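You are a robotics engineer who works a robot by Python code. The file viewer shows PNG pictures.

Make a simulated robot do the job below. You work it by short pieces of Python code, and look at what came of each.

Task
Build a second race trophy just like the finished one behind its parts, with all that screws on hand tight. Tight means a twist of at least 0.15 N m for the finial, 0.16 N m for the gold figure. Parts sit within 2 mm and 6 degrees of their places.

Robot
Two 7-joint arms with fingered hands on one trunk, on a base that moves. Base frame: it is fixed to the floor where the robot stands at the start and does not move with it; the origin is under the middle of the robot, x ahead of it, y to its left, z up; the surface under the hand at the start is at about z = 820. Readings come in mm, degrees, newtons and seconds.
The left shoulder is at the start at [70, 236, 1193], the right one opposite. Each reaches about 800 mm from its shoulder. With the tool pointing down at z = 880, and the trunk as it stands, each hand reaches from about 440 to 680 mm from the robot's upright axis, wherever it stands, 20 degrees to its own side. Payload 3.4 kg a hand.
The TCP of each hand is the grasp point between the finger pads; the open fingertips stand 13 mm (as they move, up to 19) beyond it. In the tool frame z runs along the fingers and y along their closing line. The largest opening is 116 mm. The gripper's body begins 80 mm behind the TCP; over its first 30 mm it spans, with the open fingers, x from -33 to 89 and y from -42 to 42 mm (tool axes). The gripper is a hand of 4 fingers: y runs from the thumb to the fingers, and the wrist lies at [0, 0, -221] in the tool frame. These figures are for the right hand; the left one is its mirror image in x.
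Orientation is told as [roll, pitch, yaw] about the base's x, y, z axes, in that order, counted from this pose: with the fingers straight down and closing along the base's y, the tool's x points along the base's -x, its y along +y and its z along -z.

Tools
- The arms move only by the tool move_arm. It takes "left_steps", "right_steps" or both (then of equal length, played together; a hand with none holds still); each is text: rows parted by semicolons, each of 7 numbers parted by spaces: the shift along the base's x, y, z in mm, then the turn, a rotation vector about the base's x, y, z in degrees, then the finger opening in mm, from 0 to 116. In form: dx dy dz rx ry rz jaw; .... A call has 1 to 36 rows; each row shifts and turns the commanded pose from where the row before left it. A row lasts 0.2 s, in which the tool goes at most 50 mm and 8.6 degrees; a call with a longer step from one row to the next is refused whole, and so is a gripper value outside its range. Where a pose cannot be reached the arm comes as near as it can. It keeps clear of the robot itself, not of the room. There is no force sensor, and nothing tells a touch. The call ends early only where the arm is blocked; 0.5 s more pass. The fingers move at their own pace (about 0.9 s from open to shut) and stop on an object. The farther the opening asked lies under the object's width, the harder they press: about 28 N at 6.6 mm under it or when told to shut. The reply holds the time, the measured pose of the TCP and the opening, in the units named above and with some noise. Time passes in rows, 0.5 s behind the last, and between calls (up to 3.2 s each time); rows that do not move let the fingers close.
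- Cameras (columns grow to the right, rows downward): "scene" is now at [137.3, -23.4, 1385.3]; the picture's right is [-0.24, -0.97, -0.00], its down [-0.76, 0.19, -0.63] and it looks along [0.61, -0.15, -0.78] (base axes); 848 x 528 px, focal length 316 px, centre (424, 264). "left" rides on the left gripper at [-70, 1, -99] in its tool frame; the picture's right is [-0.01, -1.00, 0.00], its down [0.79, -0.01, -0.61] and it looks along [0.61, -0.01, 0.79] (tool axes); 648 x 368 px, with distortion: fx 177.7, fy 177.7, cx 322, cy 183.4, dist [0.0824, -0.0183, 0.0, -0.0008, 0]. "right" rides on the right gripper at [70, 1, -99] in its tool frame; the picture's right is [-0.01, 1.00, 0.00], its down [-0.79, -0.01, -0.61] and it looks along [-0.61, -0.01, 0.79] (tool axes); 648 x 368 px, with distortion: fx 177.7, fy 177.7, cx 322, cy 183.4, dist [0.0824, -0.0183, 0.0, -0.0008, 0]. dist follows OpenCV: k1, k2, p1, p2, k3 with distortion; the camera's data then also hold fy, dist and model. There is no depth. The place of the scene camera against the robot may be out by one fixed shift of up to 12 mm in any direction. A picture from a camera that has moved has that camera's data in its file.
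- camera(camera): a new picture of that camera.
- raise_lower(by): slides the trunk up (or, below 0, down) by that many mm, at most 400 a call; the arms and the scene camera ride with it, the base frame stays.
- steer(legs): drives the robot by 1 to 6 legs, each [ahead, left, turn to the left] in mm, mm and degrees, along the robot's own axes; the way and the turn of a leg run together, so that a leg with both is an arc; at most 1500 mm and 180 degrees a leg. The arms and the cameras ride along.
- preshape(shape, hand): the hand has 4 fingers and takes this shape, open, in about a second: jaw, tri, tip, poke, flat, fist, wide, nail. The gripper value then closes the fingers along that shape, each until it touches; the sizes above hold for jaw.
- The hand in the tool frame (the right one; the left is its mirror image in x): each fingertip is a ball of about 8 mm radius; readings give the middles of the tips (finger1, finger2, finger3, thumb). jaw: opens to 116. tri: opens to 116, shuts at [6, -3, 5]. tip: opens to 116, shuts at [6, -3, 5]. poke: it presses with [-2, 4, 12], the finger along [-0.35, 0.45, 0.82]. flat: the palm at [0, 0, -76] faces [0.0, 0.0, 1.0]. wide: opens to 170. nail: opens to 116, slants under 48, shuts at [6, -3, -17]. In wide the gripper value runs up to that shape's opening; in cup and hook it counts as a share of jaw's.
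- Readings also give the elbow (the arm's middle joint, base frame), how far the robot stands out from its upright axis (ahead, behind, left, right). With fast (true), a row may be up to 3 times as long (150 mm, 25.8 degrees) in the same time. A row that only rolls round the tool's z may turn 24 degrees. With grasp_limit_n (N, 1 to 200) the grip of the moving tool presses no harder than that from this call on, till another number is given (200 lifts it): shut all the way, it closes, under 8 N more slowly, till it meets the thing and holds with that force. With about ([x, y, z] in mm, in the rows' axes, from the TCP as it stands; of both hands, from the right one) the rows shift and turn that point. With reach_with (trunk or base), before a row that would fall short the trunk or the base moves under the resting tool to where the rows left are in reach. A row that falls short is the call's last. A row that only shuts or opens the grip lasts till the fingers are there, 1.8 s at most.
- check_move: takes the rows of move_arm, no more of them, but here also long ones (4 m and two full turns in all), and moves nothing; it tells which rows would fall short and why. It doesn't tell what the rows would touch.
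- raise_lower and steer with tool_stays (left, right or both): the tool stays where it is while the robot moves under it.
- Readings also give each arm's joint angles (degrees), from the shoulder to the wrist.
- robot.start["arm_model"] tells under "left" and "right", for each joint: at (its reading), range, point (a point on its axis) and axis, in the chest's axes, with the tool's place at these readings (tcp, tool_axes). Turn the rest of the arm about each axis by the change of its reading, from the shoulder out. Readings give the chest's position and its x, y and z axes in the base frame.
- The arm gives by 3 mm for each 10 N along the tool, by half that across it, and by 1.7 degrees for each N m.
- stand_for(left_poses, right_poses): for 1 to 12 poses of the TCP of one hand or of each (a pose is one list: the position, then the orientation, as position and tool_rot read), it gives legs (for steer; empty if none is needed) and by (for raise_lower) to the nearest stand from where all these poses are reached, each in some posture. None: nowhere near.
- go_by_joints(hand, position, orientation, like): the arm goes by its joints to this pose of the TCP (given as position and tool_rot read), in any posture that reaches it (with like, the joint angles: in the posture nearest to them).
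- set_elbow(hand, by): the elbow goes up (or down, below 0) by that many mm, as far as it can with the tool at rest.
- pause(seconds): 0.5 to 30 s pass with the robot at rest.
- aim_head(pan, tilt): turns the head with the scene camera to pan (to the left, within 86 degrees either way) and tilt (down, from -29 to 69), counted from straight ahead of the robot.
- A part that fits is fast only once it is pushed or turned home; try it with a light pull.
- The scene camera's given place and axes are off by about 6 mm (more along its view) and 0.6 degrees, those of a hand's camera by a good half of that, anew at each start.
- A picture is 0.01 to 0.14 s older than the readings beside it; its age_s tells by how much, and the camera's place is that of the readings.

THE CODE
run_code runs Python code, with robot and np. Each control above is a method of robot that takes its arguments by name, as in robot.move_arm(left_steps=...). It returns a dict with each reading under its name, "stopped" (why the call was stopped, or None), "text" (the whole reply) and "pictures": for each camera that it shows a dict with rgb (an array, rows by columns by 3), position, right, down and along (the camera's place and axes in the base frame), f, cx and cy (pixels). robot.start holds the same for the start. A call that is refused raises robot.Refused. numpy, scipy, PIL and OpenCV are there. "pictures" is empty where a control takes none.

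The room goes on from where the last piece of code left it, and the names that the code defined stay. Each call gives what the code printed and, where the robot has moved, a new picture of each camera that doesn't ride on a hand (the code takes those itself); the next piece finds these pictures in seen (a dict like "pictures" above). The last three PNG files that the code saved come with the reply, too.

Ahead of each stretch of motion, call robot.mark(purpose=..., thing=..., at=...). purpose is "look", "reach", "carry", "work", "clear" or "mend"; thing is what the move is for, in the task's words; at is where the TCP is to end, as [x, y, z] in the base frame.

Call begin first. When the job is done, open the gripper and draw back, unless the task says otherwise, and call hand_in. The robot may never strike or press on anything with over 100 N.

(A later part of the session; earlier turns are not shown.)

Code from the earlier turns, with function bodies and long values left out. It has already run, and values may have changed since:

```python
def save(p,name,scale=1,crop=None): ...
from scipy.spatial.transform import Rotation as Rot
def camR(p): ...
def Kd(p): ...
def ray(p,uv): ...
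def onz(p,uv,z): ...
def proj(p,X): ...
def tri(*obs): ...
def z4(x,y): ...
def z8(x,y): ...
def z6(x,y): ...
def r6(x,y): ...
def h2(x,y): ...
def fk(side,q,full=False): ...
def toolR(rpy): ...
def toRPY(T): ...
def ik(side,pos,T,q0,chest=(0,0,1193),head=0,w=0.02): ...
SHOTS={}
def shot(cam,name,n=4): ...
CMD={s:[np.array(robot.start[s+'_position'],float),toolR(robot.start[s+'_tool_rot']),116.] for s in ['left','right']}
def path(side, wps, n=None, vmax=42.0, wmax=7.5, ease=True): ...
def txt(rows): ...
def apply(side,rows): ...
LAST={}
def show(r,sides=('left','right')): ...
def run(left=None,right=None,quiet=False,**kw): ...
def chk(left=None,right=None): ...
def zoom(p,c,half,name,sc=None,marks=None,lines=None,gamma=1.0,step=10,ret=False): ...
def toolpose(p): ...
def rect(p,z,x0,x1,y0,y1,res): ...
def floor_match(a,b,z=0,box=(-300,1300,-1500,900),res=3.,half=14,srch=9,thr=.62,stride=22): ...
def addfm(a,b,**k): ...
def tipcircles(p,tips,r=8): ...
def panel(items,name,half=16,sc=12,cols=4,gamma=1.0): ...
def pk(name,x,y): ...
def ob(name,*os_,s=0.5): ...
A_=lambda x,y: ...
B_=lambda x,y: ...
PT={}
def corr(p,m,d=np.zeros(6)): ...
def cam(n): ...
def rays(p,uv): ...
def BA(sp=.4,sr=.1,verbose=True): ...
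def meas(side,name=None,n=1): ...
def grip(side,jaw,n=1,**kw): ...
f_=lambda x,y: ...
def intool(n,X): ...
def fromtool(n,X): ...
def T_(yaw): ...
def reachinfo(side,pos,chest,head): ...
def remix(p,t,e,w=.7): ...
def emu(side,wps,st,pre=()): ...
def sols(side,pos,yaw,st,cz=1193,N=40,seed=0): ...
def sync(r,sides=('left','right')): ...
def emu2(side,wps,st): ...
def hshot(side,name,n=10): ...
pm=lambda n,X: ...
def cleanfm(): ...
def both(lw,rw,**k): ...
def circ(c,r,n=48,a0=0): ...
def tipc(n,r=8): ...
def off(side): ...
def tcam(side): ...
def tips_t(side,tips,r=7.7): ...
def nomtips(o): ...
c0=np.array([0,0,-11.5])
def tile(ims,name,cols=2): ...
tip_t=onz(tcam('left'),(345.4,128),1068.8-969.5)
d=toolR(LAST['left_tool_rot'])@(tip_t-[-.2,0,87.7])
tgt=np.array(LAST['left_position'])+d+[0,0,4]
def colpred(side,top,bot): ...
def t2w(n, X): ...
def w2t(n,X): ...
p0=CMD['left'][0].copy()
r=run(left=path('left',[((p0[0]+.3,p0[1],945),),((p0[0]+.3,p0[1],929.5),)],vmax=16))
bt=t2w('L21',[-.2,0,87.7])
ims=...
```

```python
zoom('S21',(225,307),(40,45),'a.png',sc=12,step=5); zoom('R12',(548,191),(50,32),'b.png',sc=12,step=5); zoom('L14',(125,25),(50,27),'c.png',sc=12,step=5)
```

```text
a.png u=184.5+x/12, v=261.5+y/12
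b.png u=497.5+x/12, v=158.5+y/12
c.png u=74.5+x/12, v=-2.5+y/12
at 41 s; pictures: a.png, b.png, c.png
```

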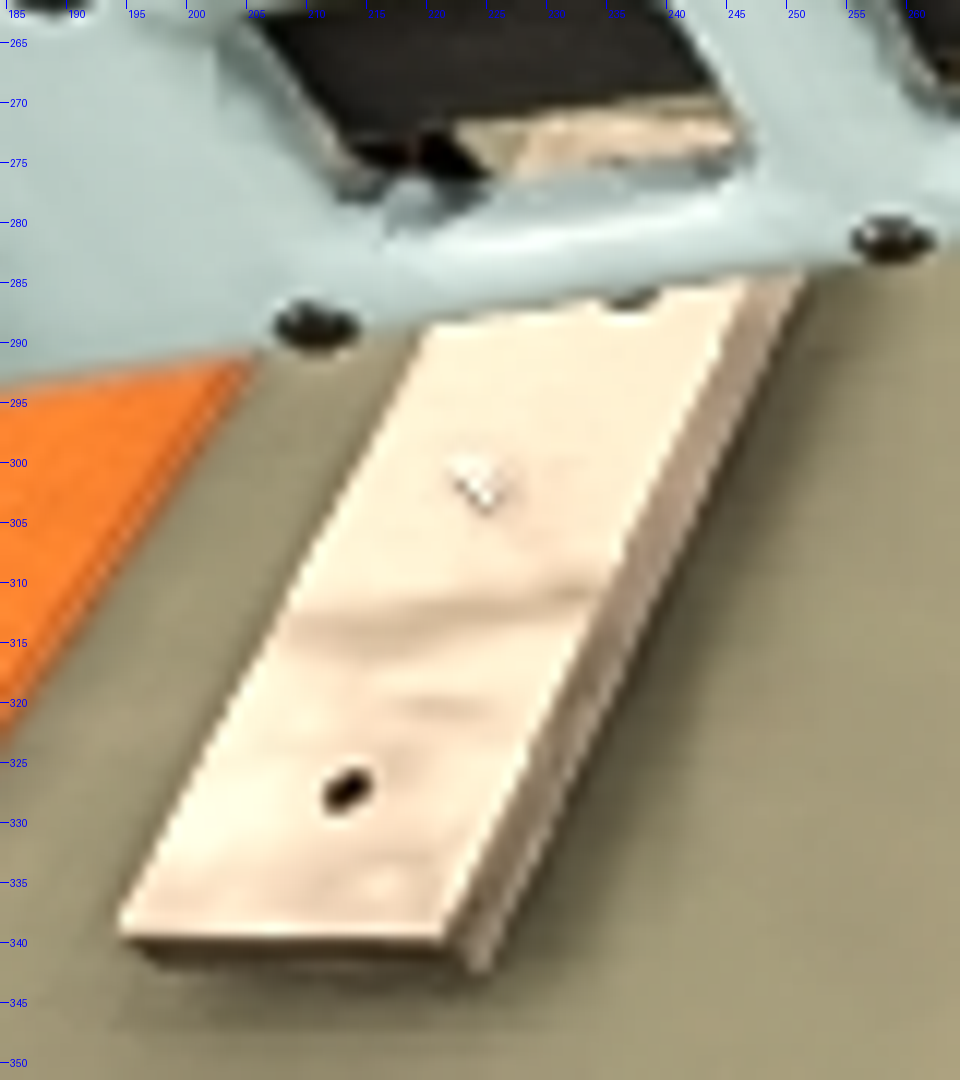

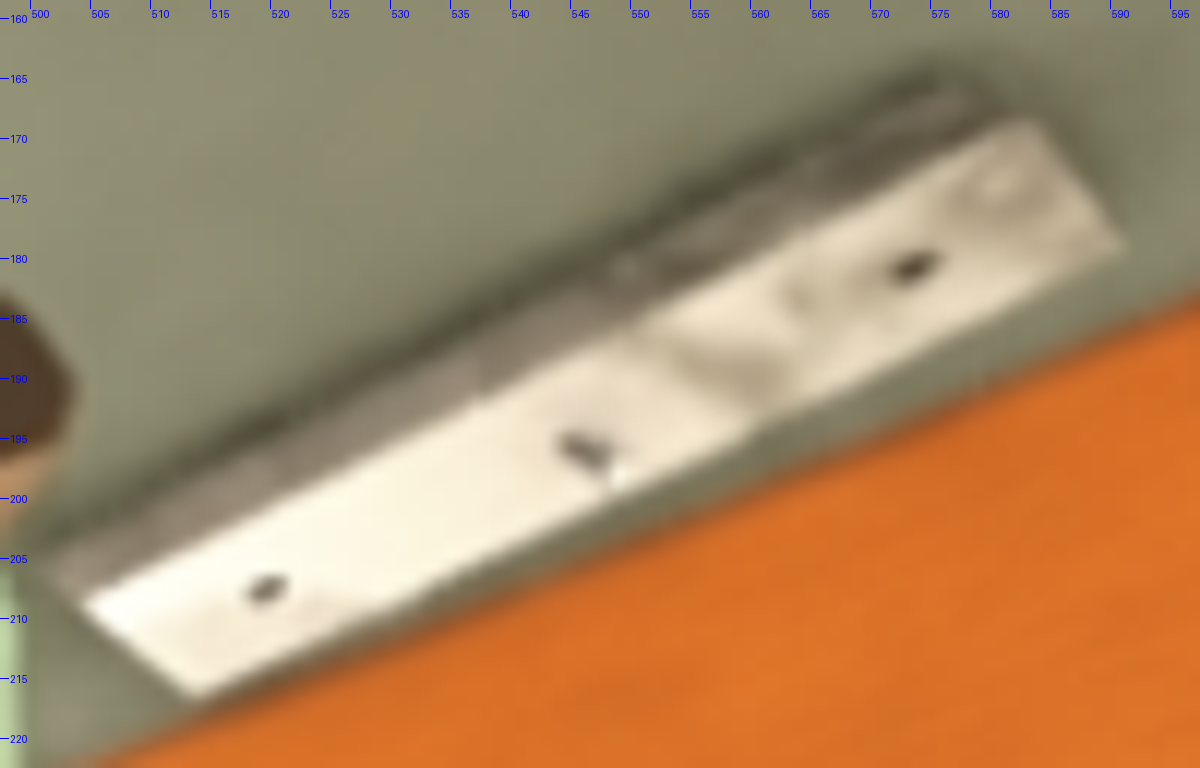

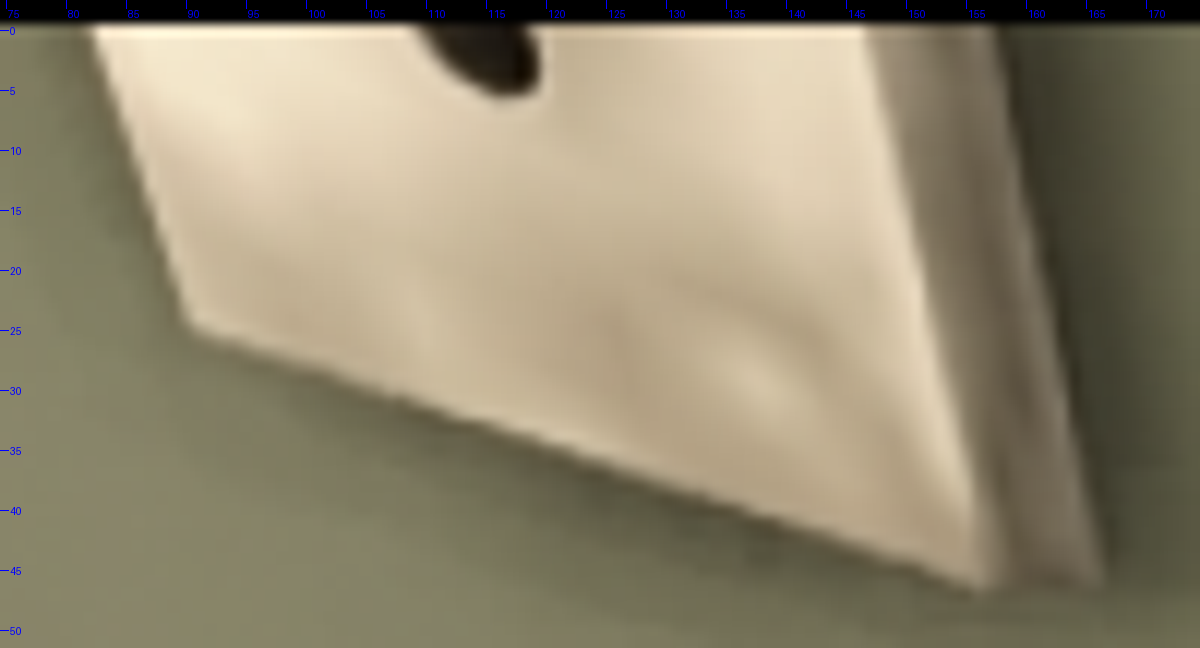

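```python
zoom('S19',(225,307),(40,45),'a.png',sc=12,step=5); zoom('S0',(284,293),(30,42),'b.png',sc=12,step=5)
```

```text
a.png u=184.5+x/12, v=261.5+y/12
b.png u=253.5+x/12, v=250.5+y/12
at 41 s; pictures: a.png, b.png
```

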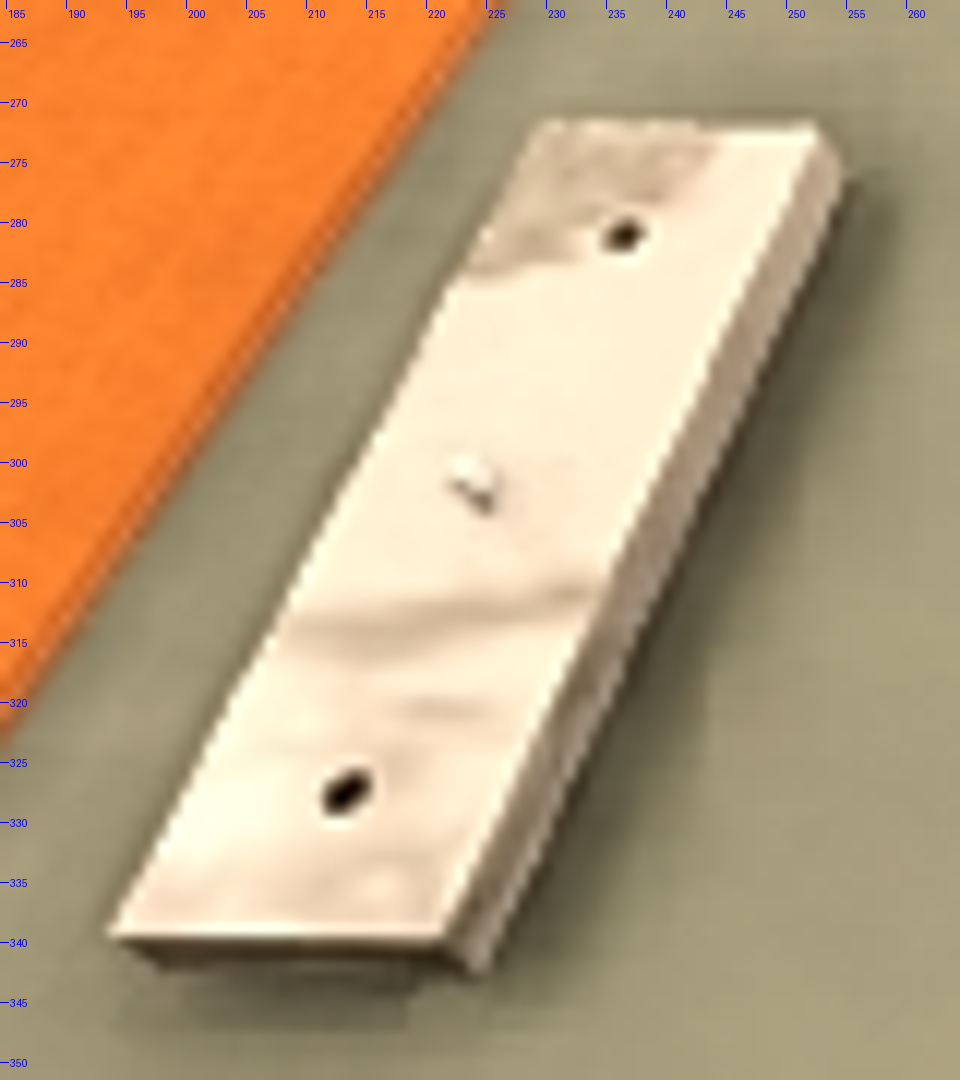

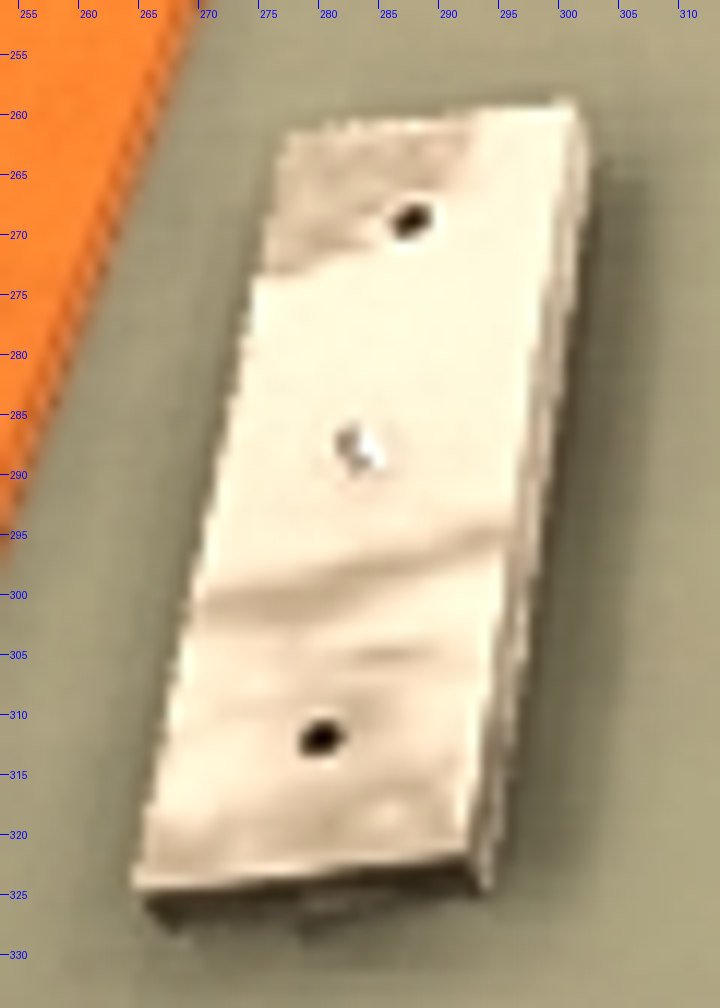

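```python
s19=lambda x,y:(cam('S19'),(184.5+x/12,261.5+y/12)); s0=lambda x,y:(cam('S0'),(253.5+x/12,250.5+y/12)); r12=lambda x,y:(cam('R12'),(497.5+x/12,158.5+y/12)); l14=lambda x,y:(cam('L14'),(74.5+x/12,-2.5+y/12))
hn=tri(s19(347,792),s0(322,738),r12(915,267)); hf=tri(s19(623,235),s0(411,220),r12(266,590)); print(hn,hf,np.linalg.norm(hn[0]-hf[0]))
print('NR top',tri(s19(443,937),s0(467,852),r12(1028,115),l14(978,592)))
print('NR bot',tri(s19(485,975),s0(490,895),l14(1105,580)))
print('NL top',tri(s19(106,937),s0(132,888),r12(1128,246),l14(188,328)))
print('FR top',tri(s19(815,124),s0(576,101),r12(78,603)))
print('FL top',tri(s19(538,120),s0(287,131),r12(198,702)))
print('stud top',tri(s19(466,472),s0(352,438),r12(616,474)),'foot',tri(s19(486,503),s0(364,463),r12(574,443)))
print('model plate corner',tri((cam('R14'),h2(783,80)),(cam('R1'),(239.5+268/7,159.5+570/7))))
```

```text
(array([518.7, 166.6, 835.8]), [0.6, 0.5, 0.5]) (array([627.8, 154.3, 835.8]), [0.4, 0.3, 0.2]) 109.79179399525555
NR top (array([491.3, 144. , 835.5]), [1.1, 0.2, 1.0, 1.4])
NR bot (array([492.1, 144.7, 821.1]), [1.0, 0.6, 0.4])
NL top (array([497. , 195.4, 835.8]), [0.4, 0.6, 0.4, 0.2])
FR top (array([649.6, 125.5, 835.8]), [1.0, 0.3, 0.7])
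FL top (array([655.4, 176.9, 836.5]), [0.5, 0.6, 0.5])
stud top (array([573.3, 160.7, 844.7]), [0.5, 0.5, 0.8]) foot (array([573.3, 161.4, 835.9]), [0.5, 0.5, 0.0])
model plate corner (array([ 618. , -392.2,  958. ]), [1.1, 1.1])
at 41 s; pictures: none, as the robot has not moved
```

```python
PH=[hn[0],hf[0]]
robot.mark(purpose='clear',thing='red column',at=[432,-195,995])
run(left=np.array([[0,0,1,0,0,0,30],[0,0,1,0,0,0,44.]]),quiet=True)
pl=CMD['left'][0].copy()
r=run(left=path('left',[((pl[0],pl[1],995),None,50)],n=3))
hshot('left','L22',6)
lw=[((470,-90,1000),(0,0,5),60),((555,110,935),(0,0,-4),76),((573.3,159,880),(0,0,-6.4),76)]
rw=[((500,-410,1070),(0,0,35)),((434,-328,1068),(0,0,35))]
lr,rr=both(lw,rw,vmax=40); chk(lr,rr)
robot.mark(purpose='carry',thing='blue column (left hand on to the top plate)',at=[418.5,-305.3,932])
r=run(lr,rr); print(r['right_fingertips'])
hshot('right','R23'); hshot('left','L23'); shot('scene','S23',8)
zoom('R23',(335,150),(45,65),'a.png',sc=8,step=5,lines=[proj(tcam('right'),circ(c0+[-1,-.3,.3],18.4)),proj(tcam('right'),circ(c0+[1.9,-1.3,100],18.4))],marks=proj(cam('R23'),[PT['rodRtop'],PT['rodRfoot'],PT['rodLtop']]))
zoom('L23',(322,140),(90,110),'b.png',marks=proj(cam('L23'),PH),lines=tips_t('left',nomtips(76)))
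```

```text
left [432.7, -194.9, 995.9] [0.1, -0.1, 9.9] open 49.0 | cmd [ 433.8 -197.5  995. ] [ 0.  0. 10.] q [91.1, 9.6, -87.0, 100.4, -88.6, 92.9, 1.4]
t 42.9 chest [60.9, -208.8, 1195.6]
every row is in reach
left fingertips at the last pose, as now bent (base frame): [[595.0, 191.0, 876.0], [558.0, 196.0, 876.0], [550.0, 130.0, 876.0], [588.0, 126.0, 876.0]]
right fingertips at the last pose, as now bent (base frame): [[412.0, -328.0, 1063.0], [444.0, -307.0, 1063.0], [457.0, -326.0, 1063.0], [424.0, -347.0, 1064.0]]
left [572.4, 161.3, 879.1] [-0.3, 0.0, -6.4] open 76.1 | cmd [573.3 159.  880. ] [ 0.   0.  -6.4] q [79.2, 41.6, -89.7, 69.9, -95.2, 80.6, -77.2]
right [432.8, -327.7, 1067.4] [0.1, 0.1, 35.1] open 13.2 | cmd [ 434. -328. 1068.] [ 0.  0. 35.] q [107.6, 59.6, -88.8, 129.7, -72.7, 96.7, 135.6]
t 46.6 chest [60.6, -205.8, 1194.6]
[[18.9, 11.4, 4.0], [-18.8, 10.9, 3.6], [-19.4, -12.3, 4.1], [20.2, -11.0, 2.6]]
a.png u=289.5+x/8, v=84.5+y/8
b.png u=231.5+x/5, v=29.5+y/5
at 47 s; pictures: scene, a.png, b.png
```

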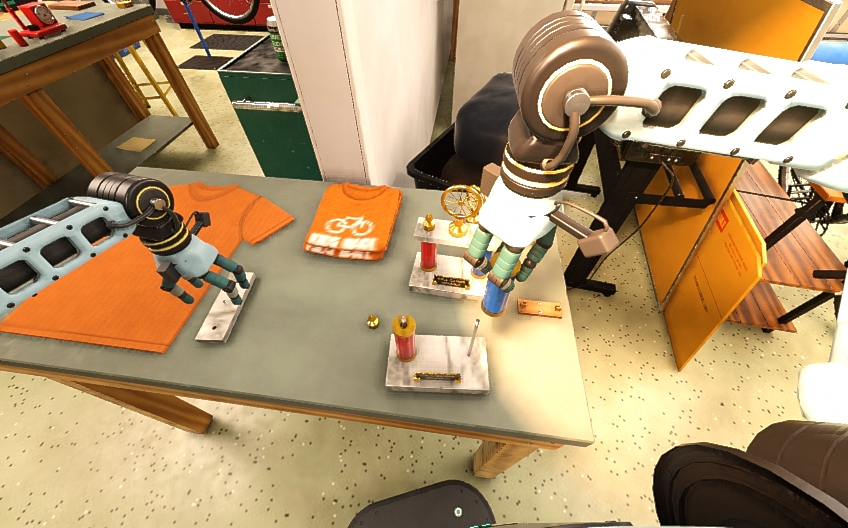

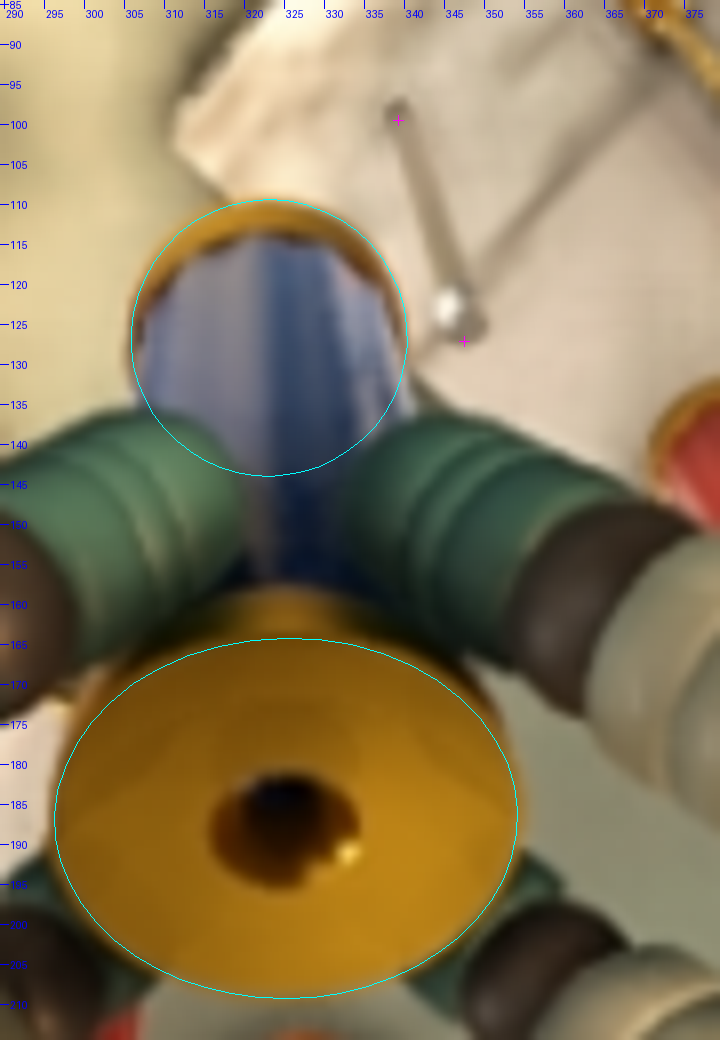

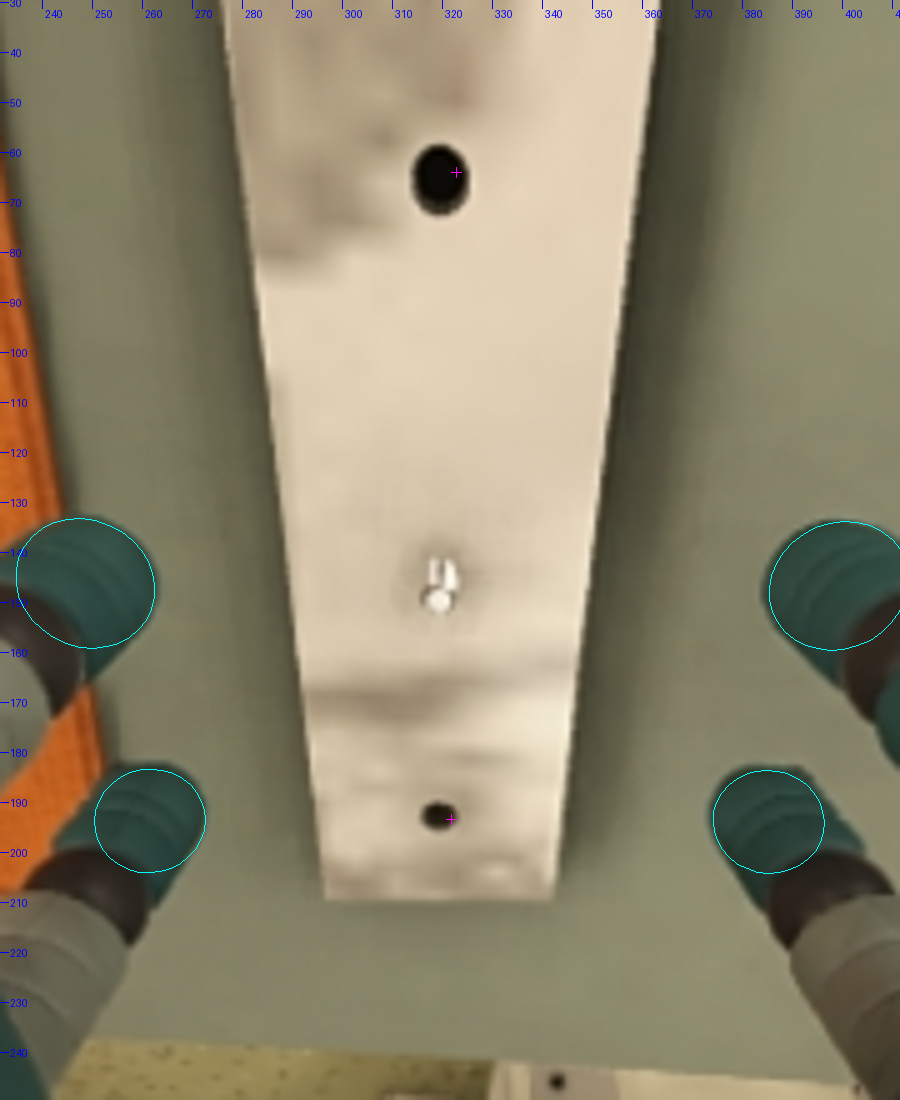

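```python
Tl=toolR(LAST['left_tool_rot']); Tr=toolR(LAST['right_tool_rot'])
for z in(42.3,43.3,44.3):
    h1,h2_=onz(tcam('left'),(319.4,65.2),z),onz(tcam('left'),(319.3,192.7),z); print(z,h1,h2_,np.linalg.norm(h1-h2_))
h1,h2_=onz(tcam('left'),(319.4,65.2),43.3),onz(tcam('left'),(319.3,192.7),43.3)
ct=(h1+h2_)/2; dw=Tl@(h1-h2_); yawp=np.degrees(np.arctan2(dw[1],dw[0])); print('plate centre tool',ct,'yaw',yawp)
tl=np.array(LAST['left_position'])+Tl@ct; tl[2]=834.5; print(tl)
tip_t=onz(tcam('right'),(347.3,125.0),1067.4-969.5); tipw=np.array(LAST['right_position'])+Tr@tip_t; print(tip_t,tipw)
BT=np.array([1.9,-1.5,88.6]); TP=np.array([-1,-.3,-11.2]); ax=Tr@(BT-TP); ax/=np.linalg.norm(ax)
Rc=Rot.align_vectors([[0,0,-1]],[ax])[0].as_matrix(); Tn=Rc@Tr; tr=tipw+[0,0,4]-Tn@BT; print('right target',tr,toRPY(Tn))
lw=[(tl+off('left')*[.5,.5,0]+[0,0,20],(0,0,yawp),70),(tl+off('left')*[.5,.5,0],None,66)]
rw=[(tr+off('right')*.3,Rc@CMD['right'][1])]
lr,rr=both(lw,rw,vmax=16)
robot.mark(purpose='carry',thing='blue column (left hand on to the top plate)',at=[418.5,-305.3,932])
r=run(lr,rr)
hshot('right','R24'); hshot('left','L24'); shot('scene','S24',8)
bt=t2w('R24',BT); print('bottom',bt)
ims=[zoom('R24',(323,130),45,None,sc=7,ret=True,lines=[proj(tcam('right'),circ(BT,18.4))],marks=proj(cam('R24'),[PT['rodRtop'],PT['rodRfoot'],bt]))]+[zoom(n,proj(cam(n),bt)[0]+[0,10],45,None,sc=7,ret=True,lines=[proj(cam(n),circ(bt,18.4))],marks=proj(cam(n),[PT['rodRtop'],PT['rodRfoot'],bt])) for n in['S24']]
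tile(ims,'a.png',2)
zoom('L24',(322,150),(90,110),'b.png',lines=tips_t('left',nomtips(66)))
```

```text
42.3 [-57.4   3.   42.3] [49.7  3.6 42.3] 107.18322225785974
43.3 [-57.4   3.   43.3] [50.6  3.6 43.3] 107.95144062980289
44.3 [-57.3   3.   44.3] [51.4  3.6 44.3] 108.71965900174602
plate centre tool [-3.4  3.3 43.3] yaw -6.700074066906658
[576.1 164.  834.5]
[ 1.2 25.5 97.9] [ 416.9 -307.5  969.5]
right target [ 416.1 -307.5 1062.2] [ 0.7 -1.7 35.1]
left [576.4, 164.7, 835.2] [-0.3, 0.1, -6.4] open 65.9 | cmd [576.6 162.8 834.5] [ 0.   0.  -6.7] q [75.0, 38.5, -90.6, 63.6, -96.1, 75.8, -80.0]
right [416.9, -306.2, 1062.3] [0.3, -1.6, 35.1] open 13.2 | cmd [ 416.4 -307.6 1062.4] [ 0.6 -1.8 35. ] q [107.2, 57.1, -88.3, 133.2, -73.4, 93.9, 141.4]
t 47.9 chest [60.6, -205.6, 1194.6]
bottom [ 418.4 -306.1  973.5]
b.png u=231.5+x/5, v=39.5+y/5
at 48 s; pictures: scene, a.png, b.png
```

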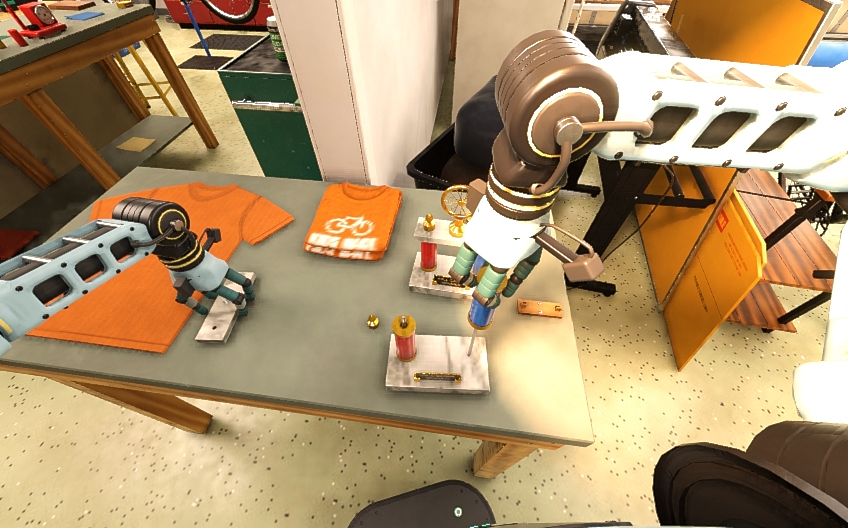

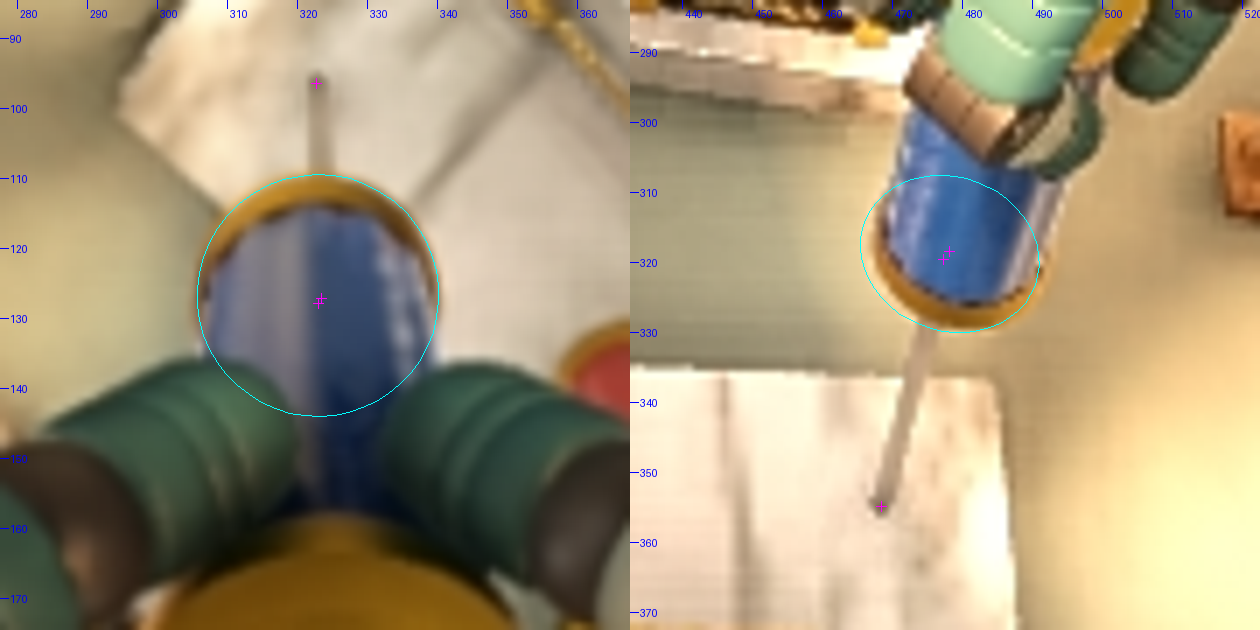

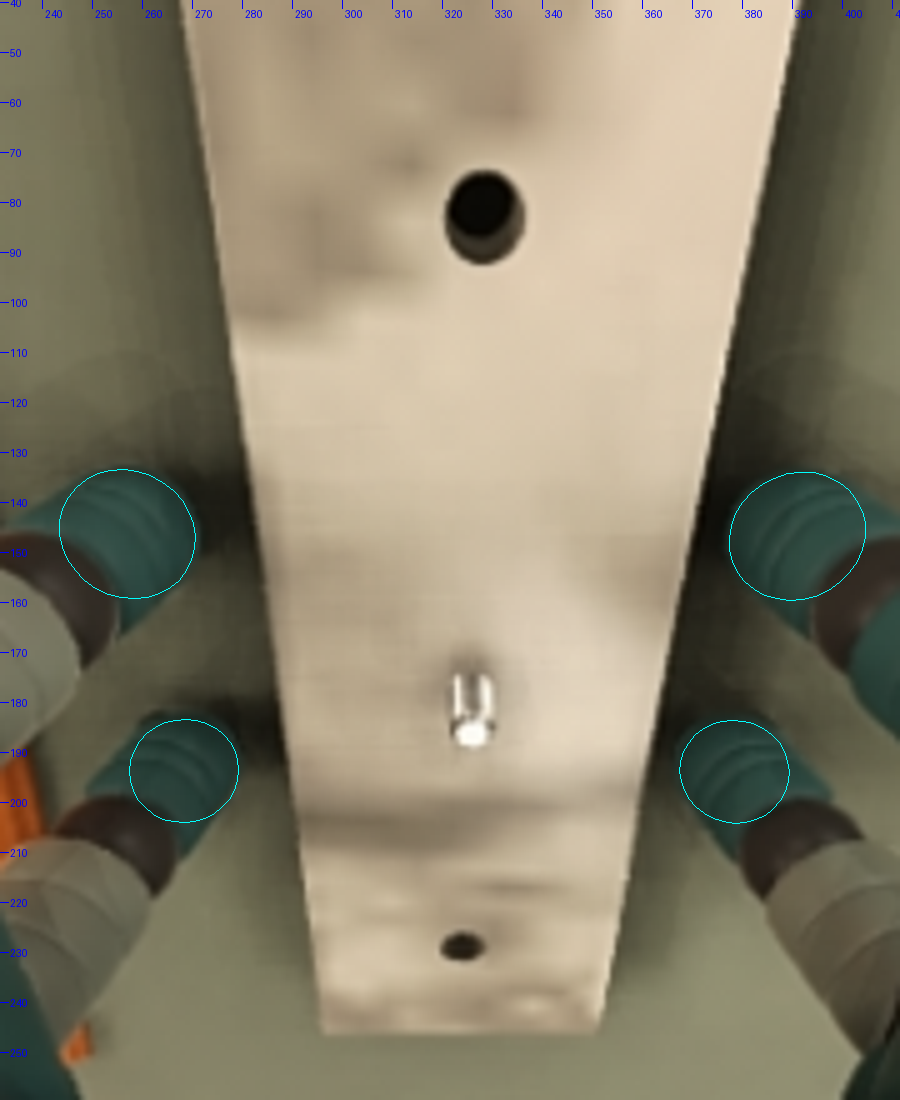

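```python
shot('scene','S24',16)
rodl=lambda n,k:proj(cam(n),[[*PT['rod%sfoot'%k][:2],844],[*PT['rod%stop'%k][:2],969.5]])
zoom('S24',(476,330),(24,30),'a.png',sc=18,step=5,lines=[proj(cam('S24'),circ(bt,18.4)),rodl('S24','R')],marks=proj(cam('S24'),[bt]))
zoom('S24',(404,335),(24,30),'b.png',sc=18,step=5,lines=[proj(cam('S24'),circ([432.3,-196.9,944],18.4)),proj(cam('S24'),circ([432.3,-196.9,844],18.4)),rodl('S24','L')])
```

```text
a.png u=451.5+x/18, v=299.5+y/18
b.png u=379.5+x/18, v=304.5+y/18
at 48 s; pictures: a.png, b.png
```

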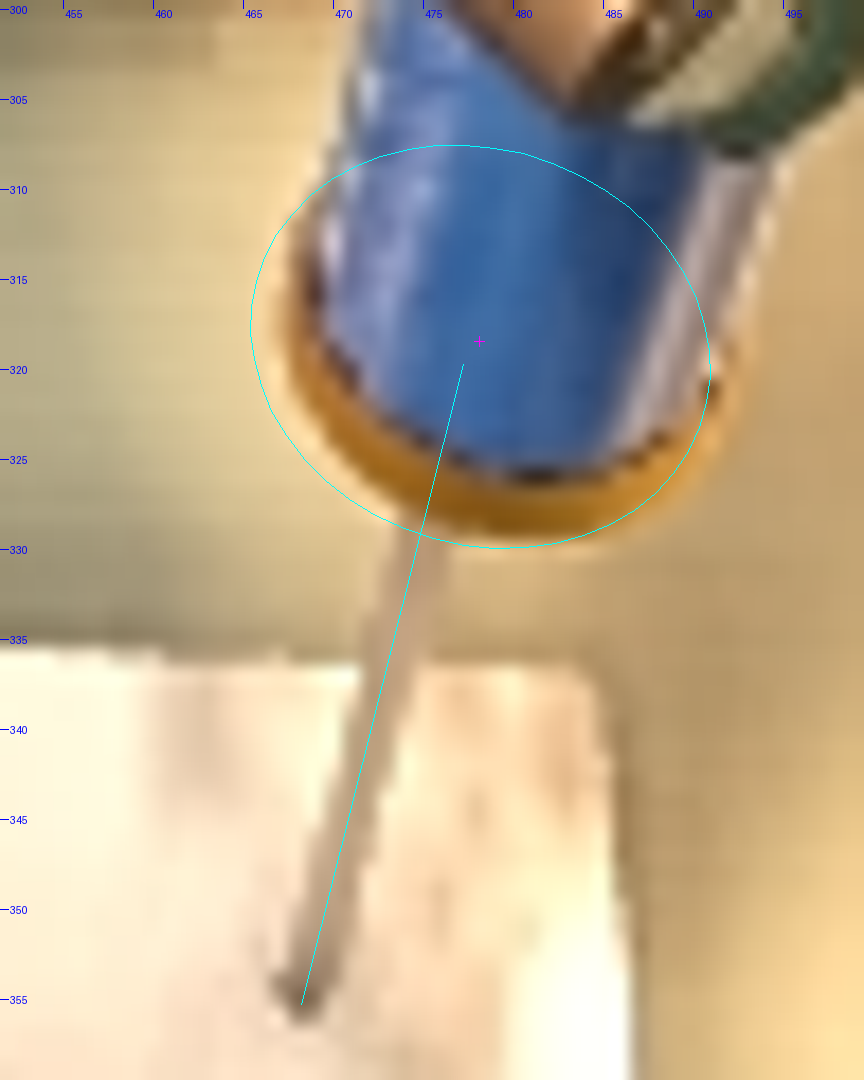

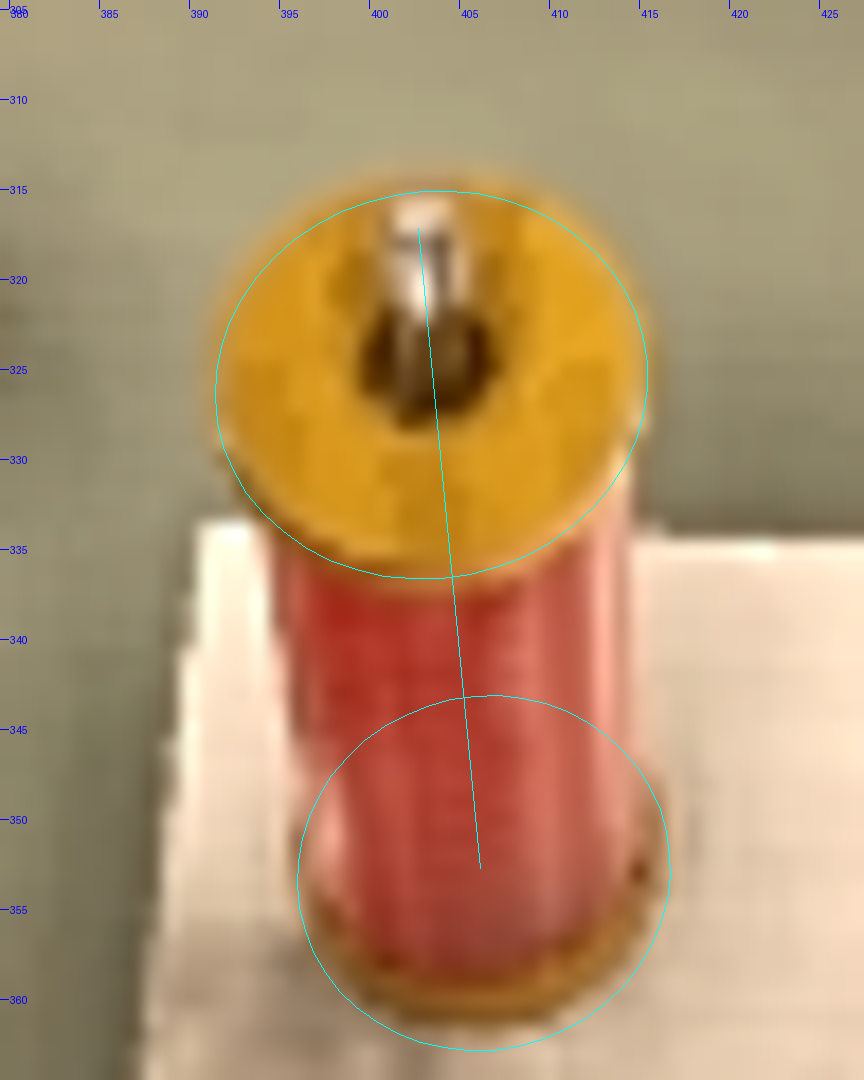

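```python
h1,h2_=onz(tcam('left'),(328.4,82.9),-.6),onz(tcam('left'),(324.0,228.8),-.6); print(h1,h2_,np.linalg.norm(h1-h2_))
Tl=toolR(LAST['left_tool_rot']); ct=(h1+h2_)/2; dw=Tl@(h1-h2_); yawp=np.degrees(np.arctan2(dw[1],dw[0])); print(ct,yawp)
dl_=Tl@np.array([0,ct[1],0]); dyaw=yawp-LAST['left_tool_rot'][2]
p0=CMD['right'][0]+[0,.7,0]
rr=path('right',[(p0+[0,0,-1],),(p0+[0,0,-22],)],n=4)
lr=np.array([np.r_[dl_,0,0,dyaw,60]]+[[0,0,0,0,0,0,58]]*3)
r=run(lr,rr); print(r['right_fingertips'])
hshot('right','R25'); hshot('left','L25'); shot('scene','S25',10)
bt=t2w('R25',BT); print('bottom',bt)
zoom('R25',(323,150),(45,65),'a.png',sc=7,lines=[proj(tcam('right'),circ(BT,18.4)),proj(tcam('right'),circ(TP,18.4))],marks=proj(cam('R25'),[PT['rodRfoot']]))
zoom('S25',(476,330),(24,30),'b.png',sc=14,step=5,lines=[proj(cam('S25'),circ(bt,18.4)),rodl('S25','R')],marks=proj(cam('S25'),[bt]))
```

```text
[-54.1  -1.5  -0.6] [53.2 -0.7 -0.6] 107.22204756096308
[-0.5 -1.1 -0.6] -6.806070502728658
left [576.0, 161.7, 835.8] [-0.2, 0.1, -7.1] open 57.6 | cmd [576.4 161.7 834.5] [ 0.   0.  -7.1] q [75.3, 38.6, -90.5, 64.1, -96.1, 76.2, -80.1]
right [416.4, -305.7, 1040.2] [0.3, -1.7, 35.1] open 13.2 | cmd [ 416.4 -306.9 1040.4] [ 0.6 -1.8 35. ] q [107.3, 57.4, -92.2, 134.4, -76.0, 90.9, 141.5]
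t 49.2 chest [60.1, -205.8, 1193.1]
[[18.9, 11.4, 4.0], [-18.8, 10.9, 3.6], [-19.4, -12.3, 4.1], [20.2, -11.0, 2.6]]
bottom [ 417.9 -305.1  951.8]
a.png u=277.5+x/7, v=84.5+y/7
b.png u=451.5+x/14, v=299.5+y/14
at 49 s; pictures: scene, a.png, b.png
```

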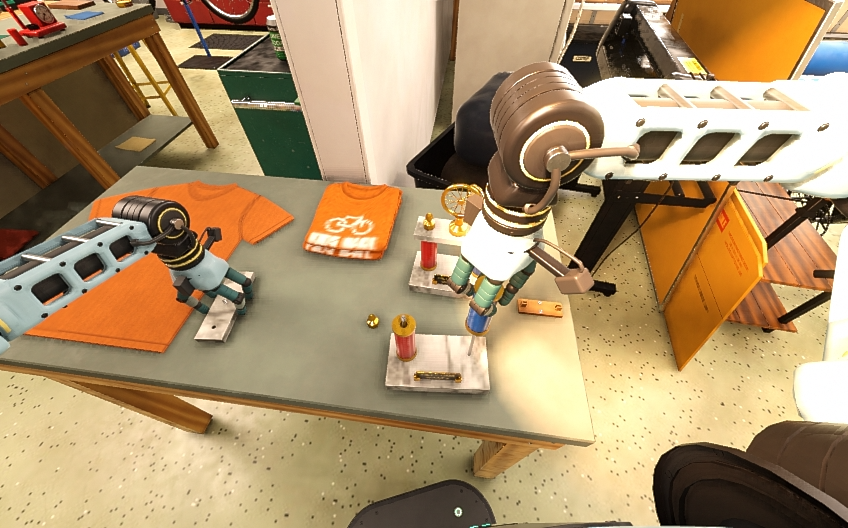

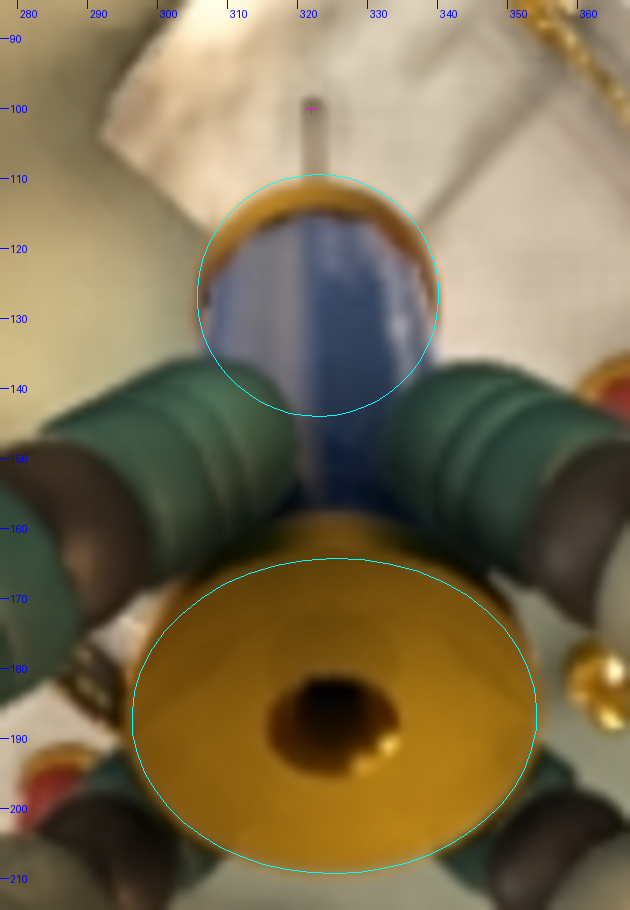

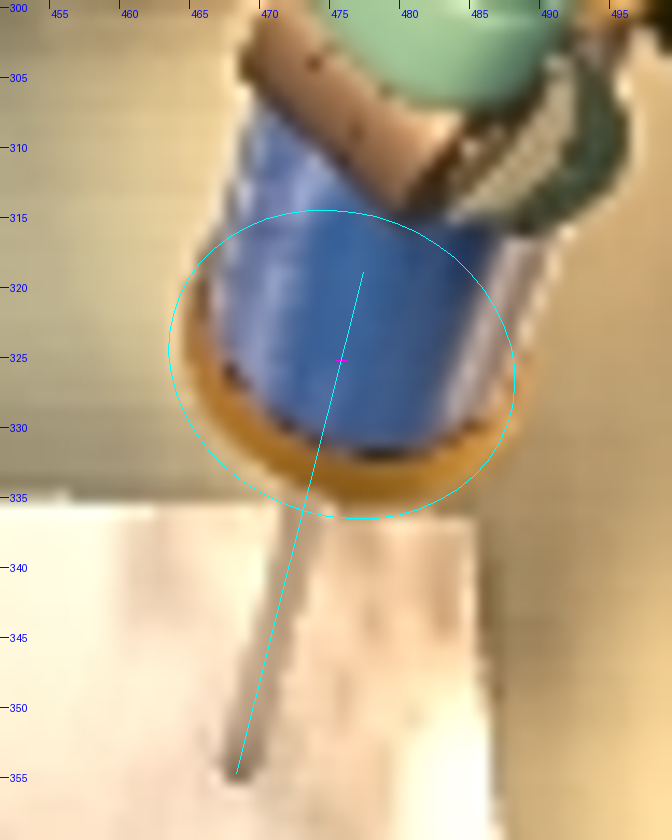

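```python
p0=CMD['right'][0]+[.7,.5,0]
rr=path('right',[((p0[0],p0[1],1025),),((p0[0],p0[1],945),),((p0[0],p0[1],931.3),)],vmax=16)
lr=np.array([[0,0,-2,0,0,0,58]]+[[0,0,0,0,0,0,58]]*(len(rr)-1),float)
r=run(lr,rr); print(r['right_fingertips'])
hshot('right','R26'); 
robot.mark(purpose='reach',thing='top plate',at=[576,162,834])
r=grip('left',0,grasp_limit_n=25); print(r['left_fingertips'])
hshot('left','L26'); shot('scene','S26',10)
zoom('R26',(323,165),(45,70),'a.png',sc=7,lines=[proj(tcam('right'),circ(BT,18.4)),proj(tcam('right'),circ(TP,18.4))],marks=proj(cam('R26'),[PT['rodRtop']]))
zoom('L26',(322,150),(90,110),'b.png',lines=tips_t('left',r['left_fingertips']))
```

```text
left [576.7, 163.8, 833.2] [-0.2, 0.1, -7.1] open 57.7 | cmd [576.4 161.7 832.5] [ 0.   0.  -7.1] q [75.1, 38.5, -90.6, 63.9, -96.2, 76.0, -80.2]
right [417.2, -305.0, 931.2] [0.4, -1.7, 35.1] open 13.7 | cmd [ 417.1 -306.4  931.3] [ 0.6 -1.8 35. ] q [93.9, 56.9, -102.6, 135.4, -96.6, 80.5, 143.2]
t 51.2 chest [61.8, -205.4, 1192.6]
[[18.9, 11.4, 4.0], [-19.0, 11.3, 3.7], [-19.4, -12.3, 4.1], [20.5, -10.6, 2.1]]
left [576.7, 164.2, 833.0] [-0.1, 0.2, -7.0] open 46.5 | cmd [576.4 161.7 832.5] [ 0.   0.  -7.1] q [75.1, 38.4, -90.6, 63.9, -96.3, 76.0, -80.1]
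t 52.2 chest [61.8, -205.2, 1192.5]
[[-19.8, 30.7, 4.2], [19.2, 31.1, 4.2], [19.4, -30.2, 3.7], [-20.1, -30.1, 4.7]]
a.png u=277.5+x/7, v=94.5+y/7
b.png u=231.5+x/5, v=39.5+y/5
at 52 s; pictures: scene, a.png, b.png
```

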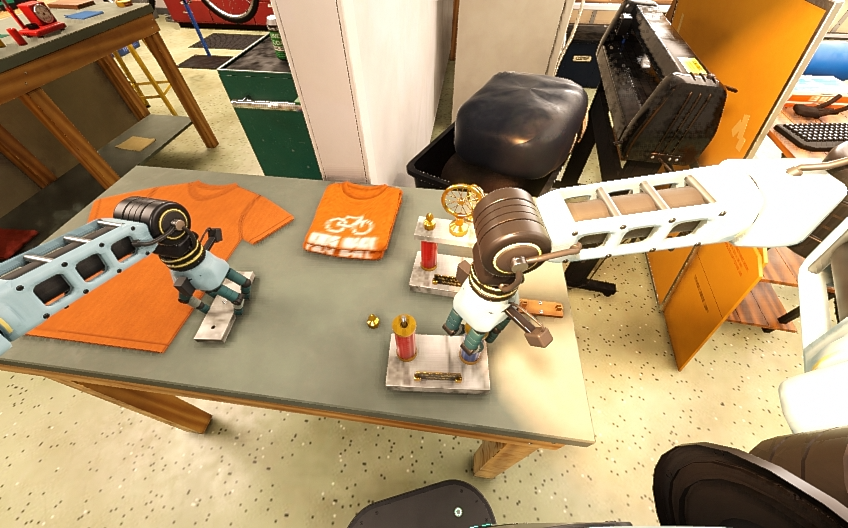

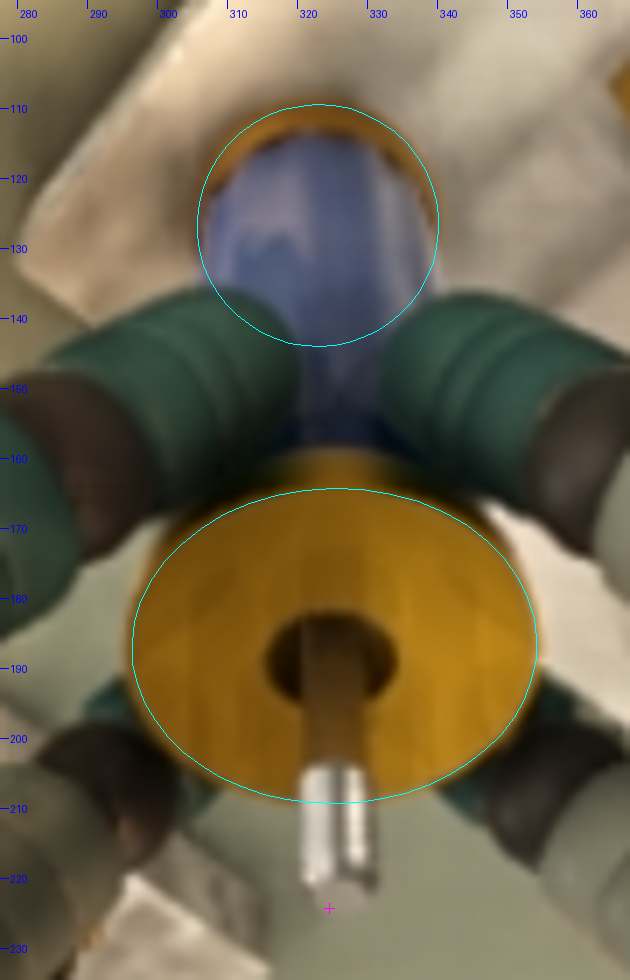

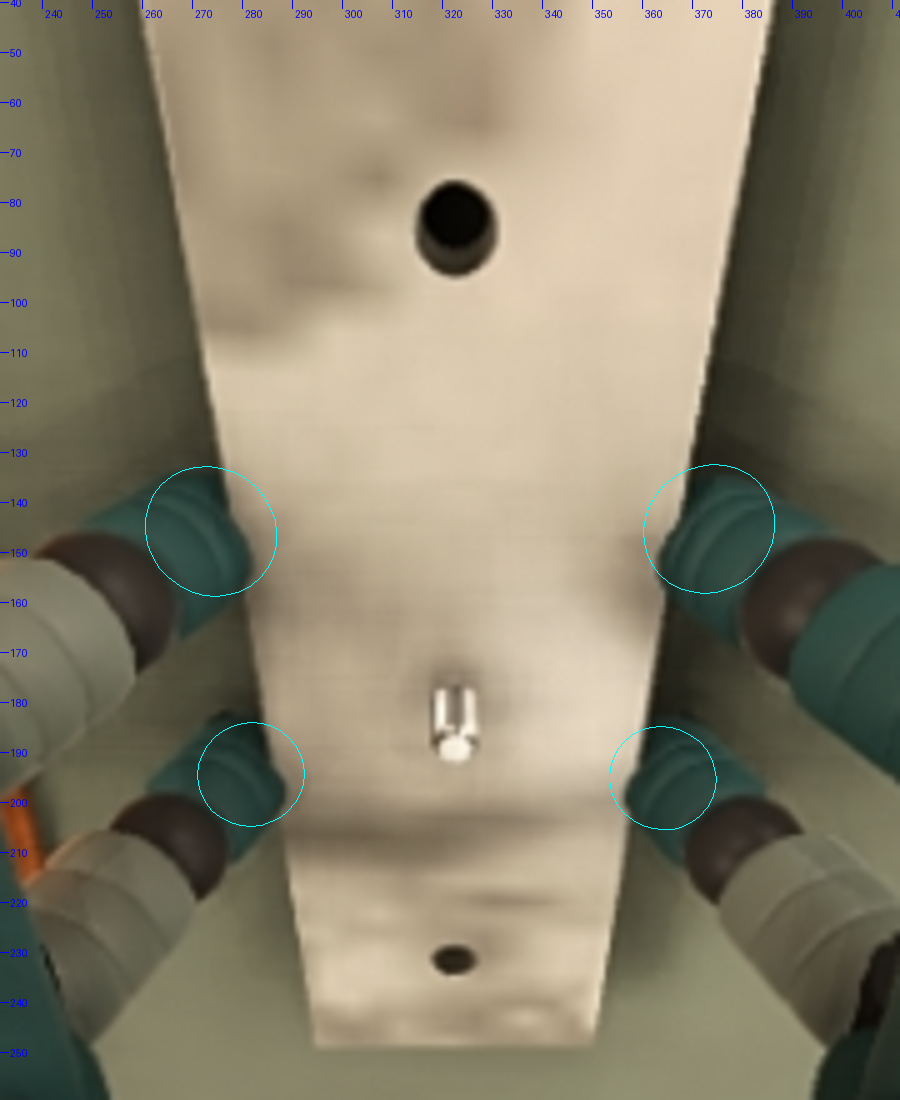

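```python
def onx(p,uv,x):
    o,v=ray(p,uv); return o+v*(x-o[0])/v[0]
a=onz(tcam('right'),(324.8,189.2),-12); print('blue: rod sticks out',a[2]-onx(tcam('right'),(326,222),a[0])[2])
a=onz(tcam('left'),(324.7,184.8),-12.5); print('red: rod sticks out',a[2]-onx(tcam('left'),(326,217.5),a[0])[2])
robot.mark(purpose='clear',thing='blue column',at=[417,-306,995])
run(right=np.array([[0,0,.5,0,0,0,30],[0,0,1,0,0,0,44.]]),quiet=True)
pl,pr=CMD['left'][0].copy(),CMD['right'][0].copy()
rr=path('right',[((pr[0],pr[1],995),(0,0,35),50)],n=3); lr=path('left',[(pl+[0,0,35],)],n=3)
robot.mark(purpose='carry',thing='top plate (right hand on to the far finial)',at=[425.4,-251.2,958])
r=run(lr,rr); print(r['left_fingertips']); hshot('left','L27',6); hshot('right','R27',6)
lw=[((555,110,950),(0,0,8)),((500,-80,1000),(0,0,55)),((468,-255,997),(0,0,82.4))]
rw=[((470,-400,1005),(0,0,70),50),((620,-500,980),(0,0,125),46),((682,-509,890),(0,0,170),44)]
lr,rr=both(lw,rw,vmax=40,wmax=8.3); print(len(lr)); chk(lr,rr)
zoom('L27',(322,150),(90,110),'b.png')
```

```text
blue: rod sticks out 26.61200262883286
red: rod sticks out 25.93362387081811
left [577.6, 163.4, 868.4] [-0.2, 0.1, -7.1] open 46.5 | cmd [576.4 161.7 867.5] [ 0.   0.  -7.1] q [77.4, 39.9, -89.8, 66.5, -95.7, 78.7, -79.4]
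right [417.2, -304.1, 994.8] [-0.2, 0.0, 34.9] open 49.2 | cmd [ 417.1 -306.4  995. ] [ 0.  0. 35.] q [98.4, 56.0, -95.4, 134.5, -85.9, 87.9, 142.7]
t 55.0 chest [61.4, -204.8, 1203.5]
[[-19.2, 31.3, 3.7], [19.2, 31.1, 4.2], [19.4, -30.2, 3.7], [-20.1, -30.1, 4.7]]
18
every row is in reach
left fingertips at the last pose, as now bent (base frame): [[439.0, -230.0, 994.0], [434.0, -268.0, 994.0], [495.0, -276.0, 994.0], [500.0, -238.0, 994.0]]
right fingertips at the last pose, as now bent (base frame): [[695.0, -543.0, 884.0], [658.0, -537.0, 884.0], [669.0, -472.0, 886.0], [707.0, -479.0, 885.0]]
b.png u=231.5+x/5, v=39.5+y/5
at 55 s; pictures: scene, b.png
```

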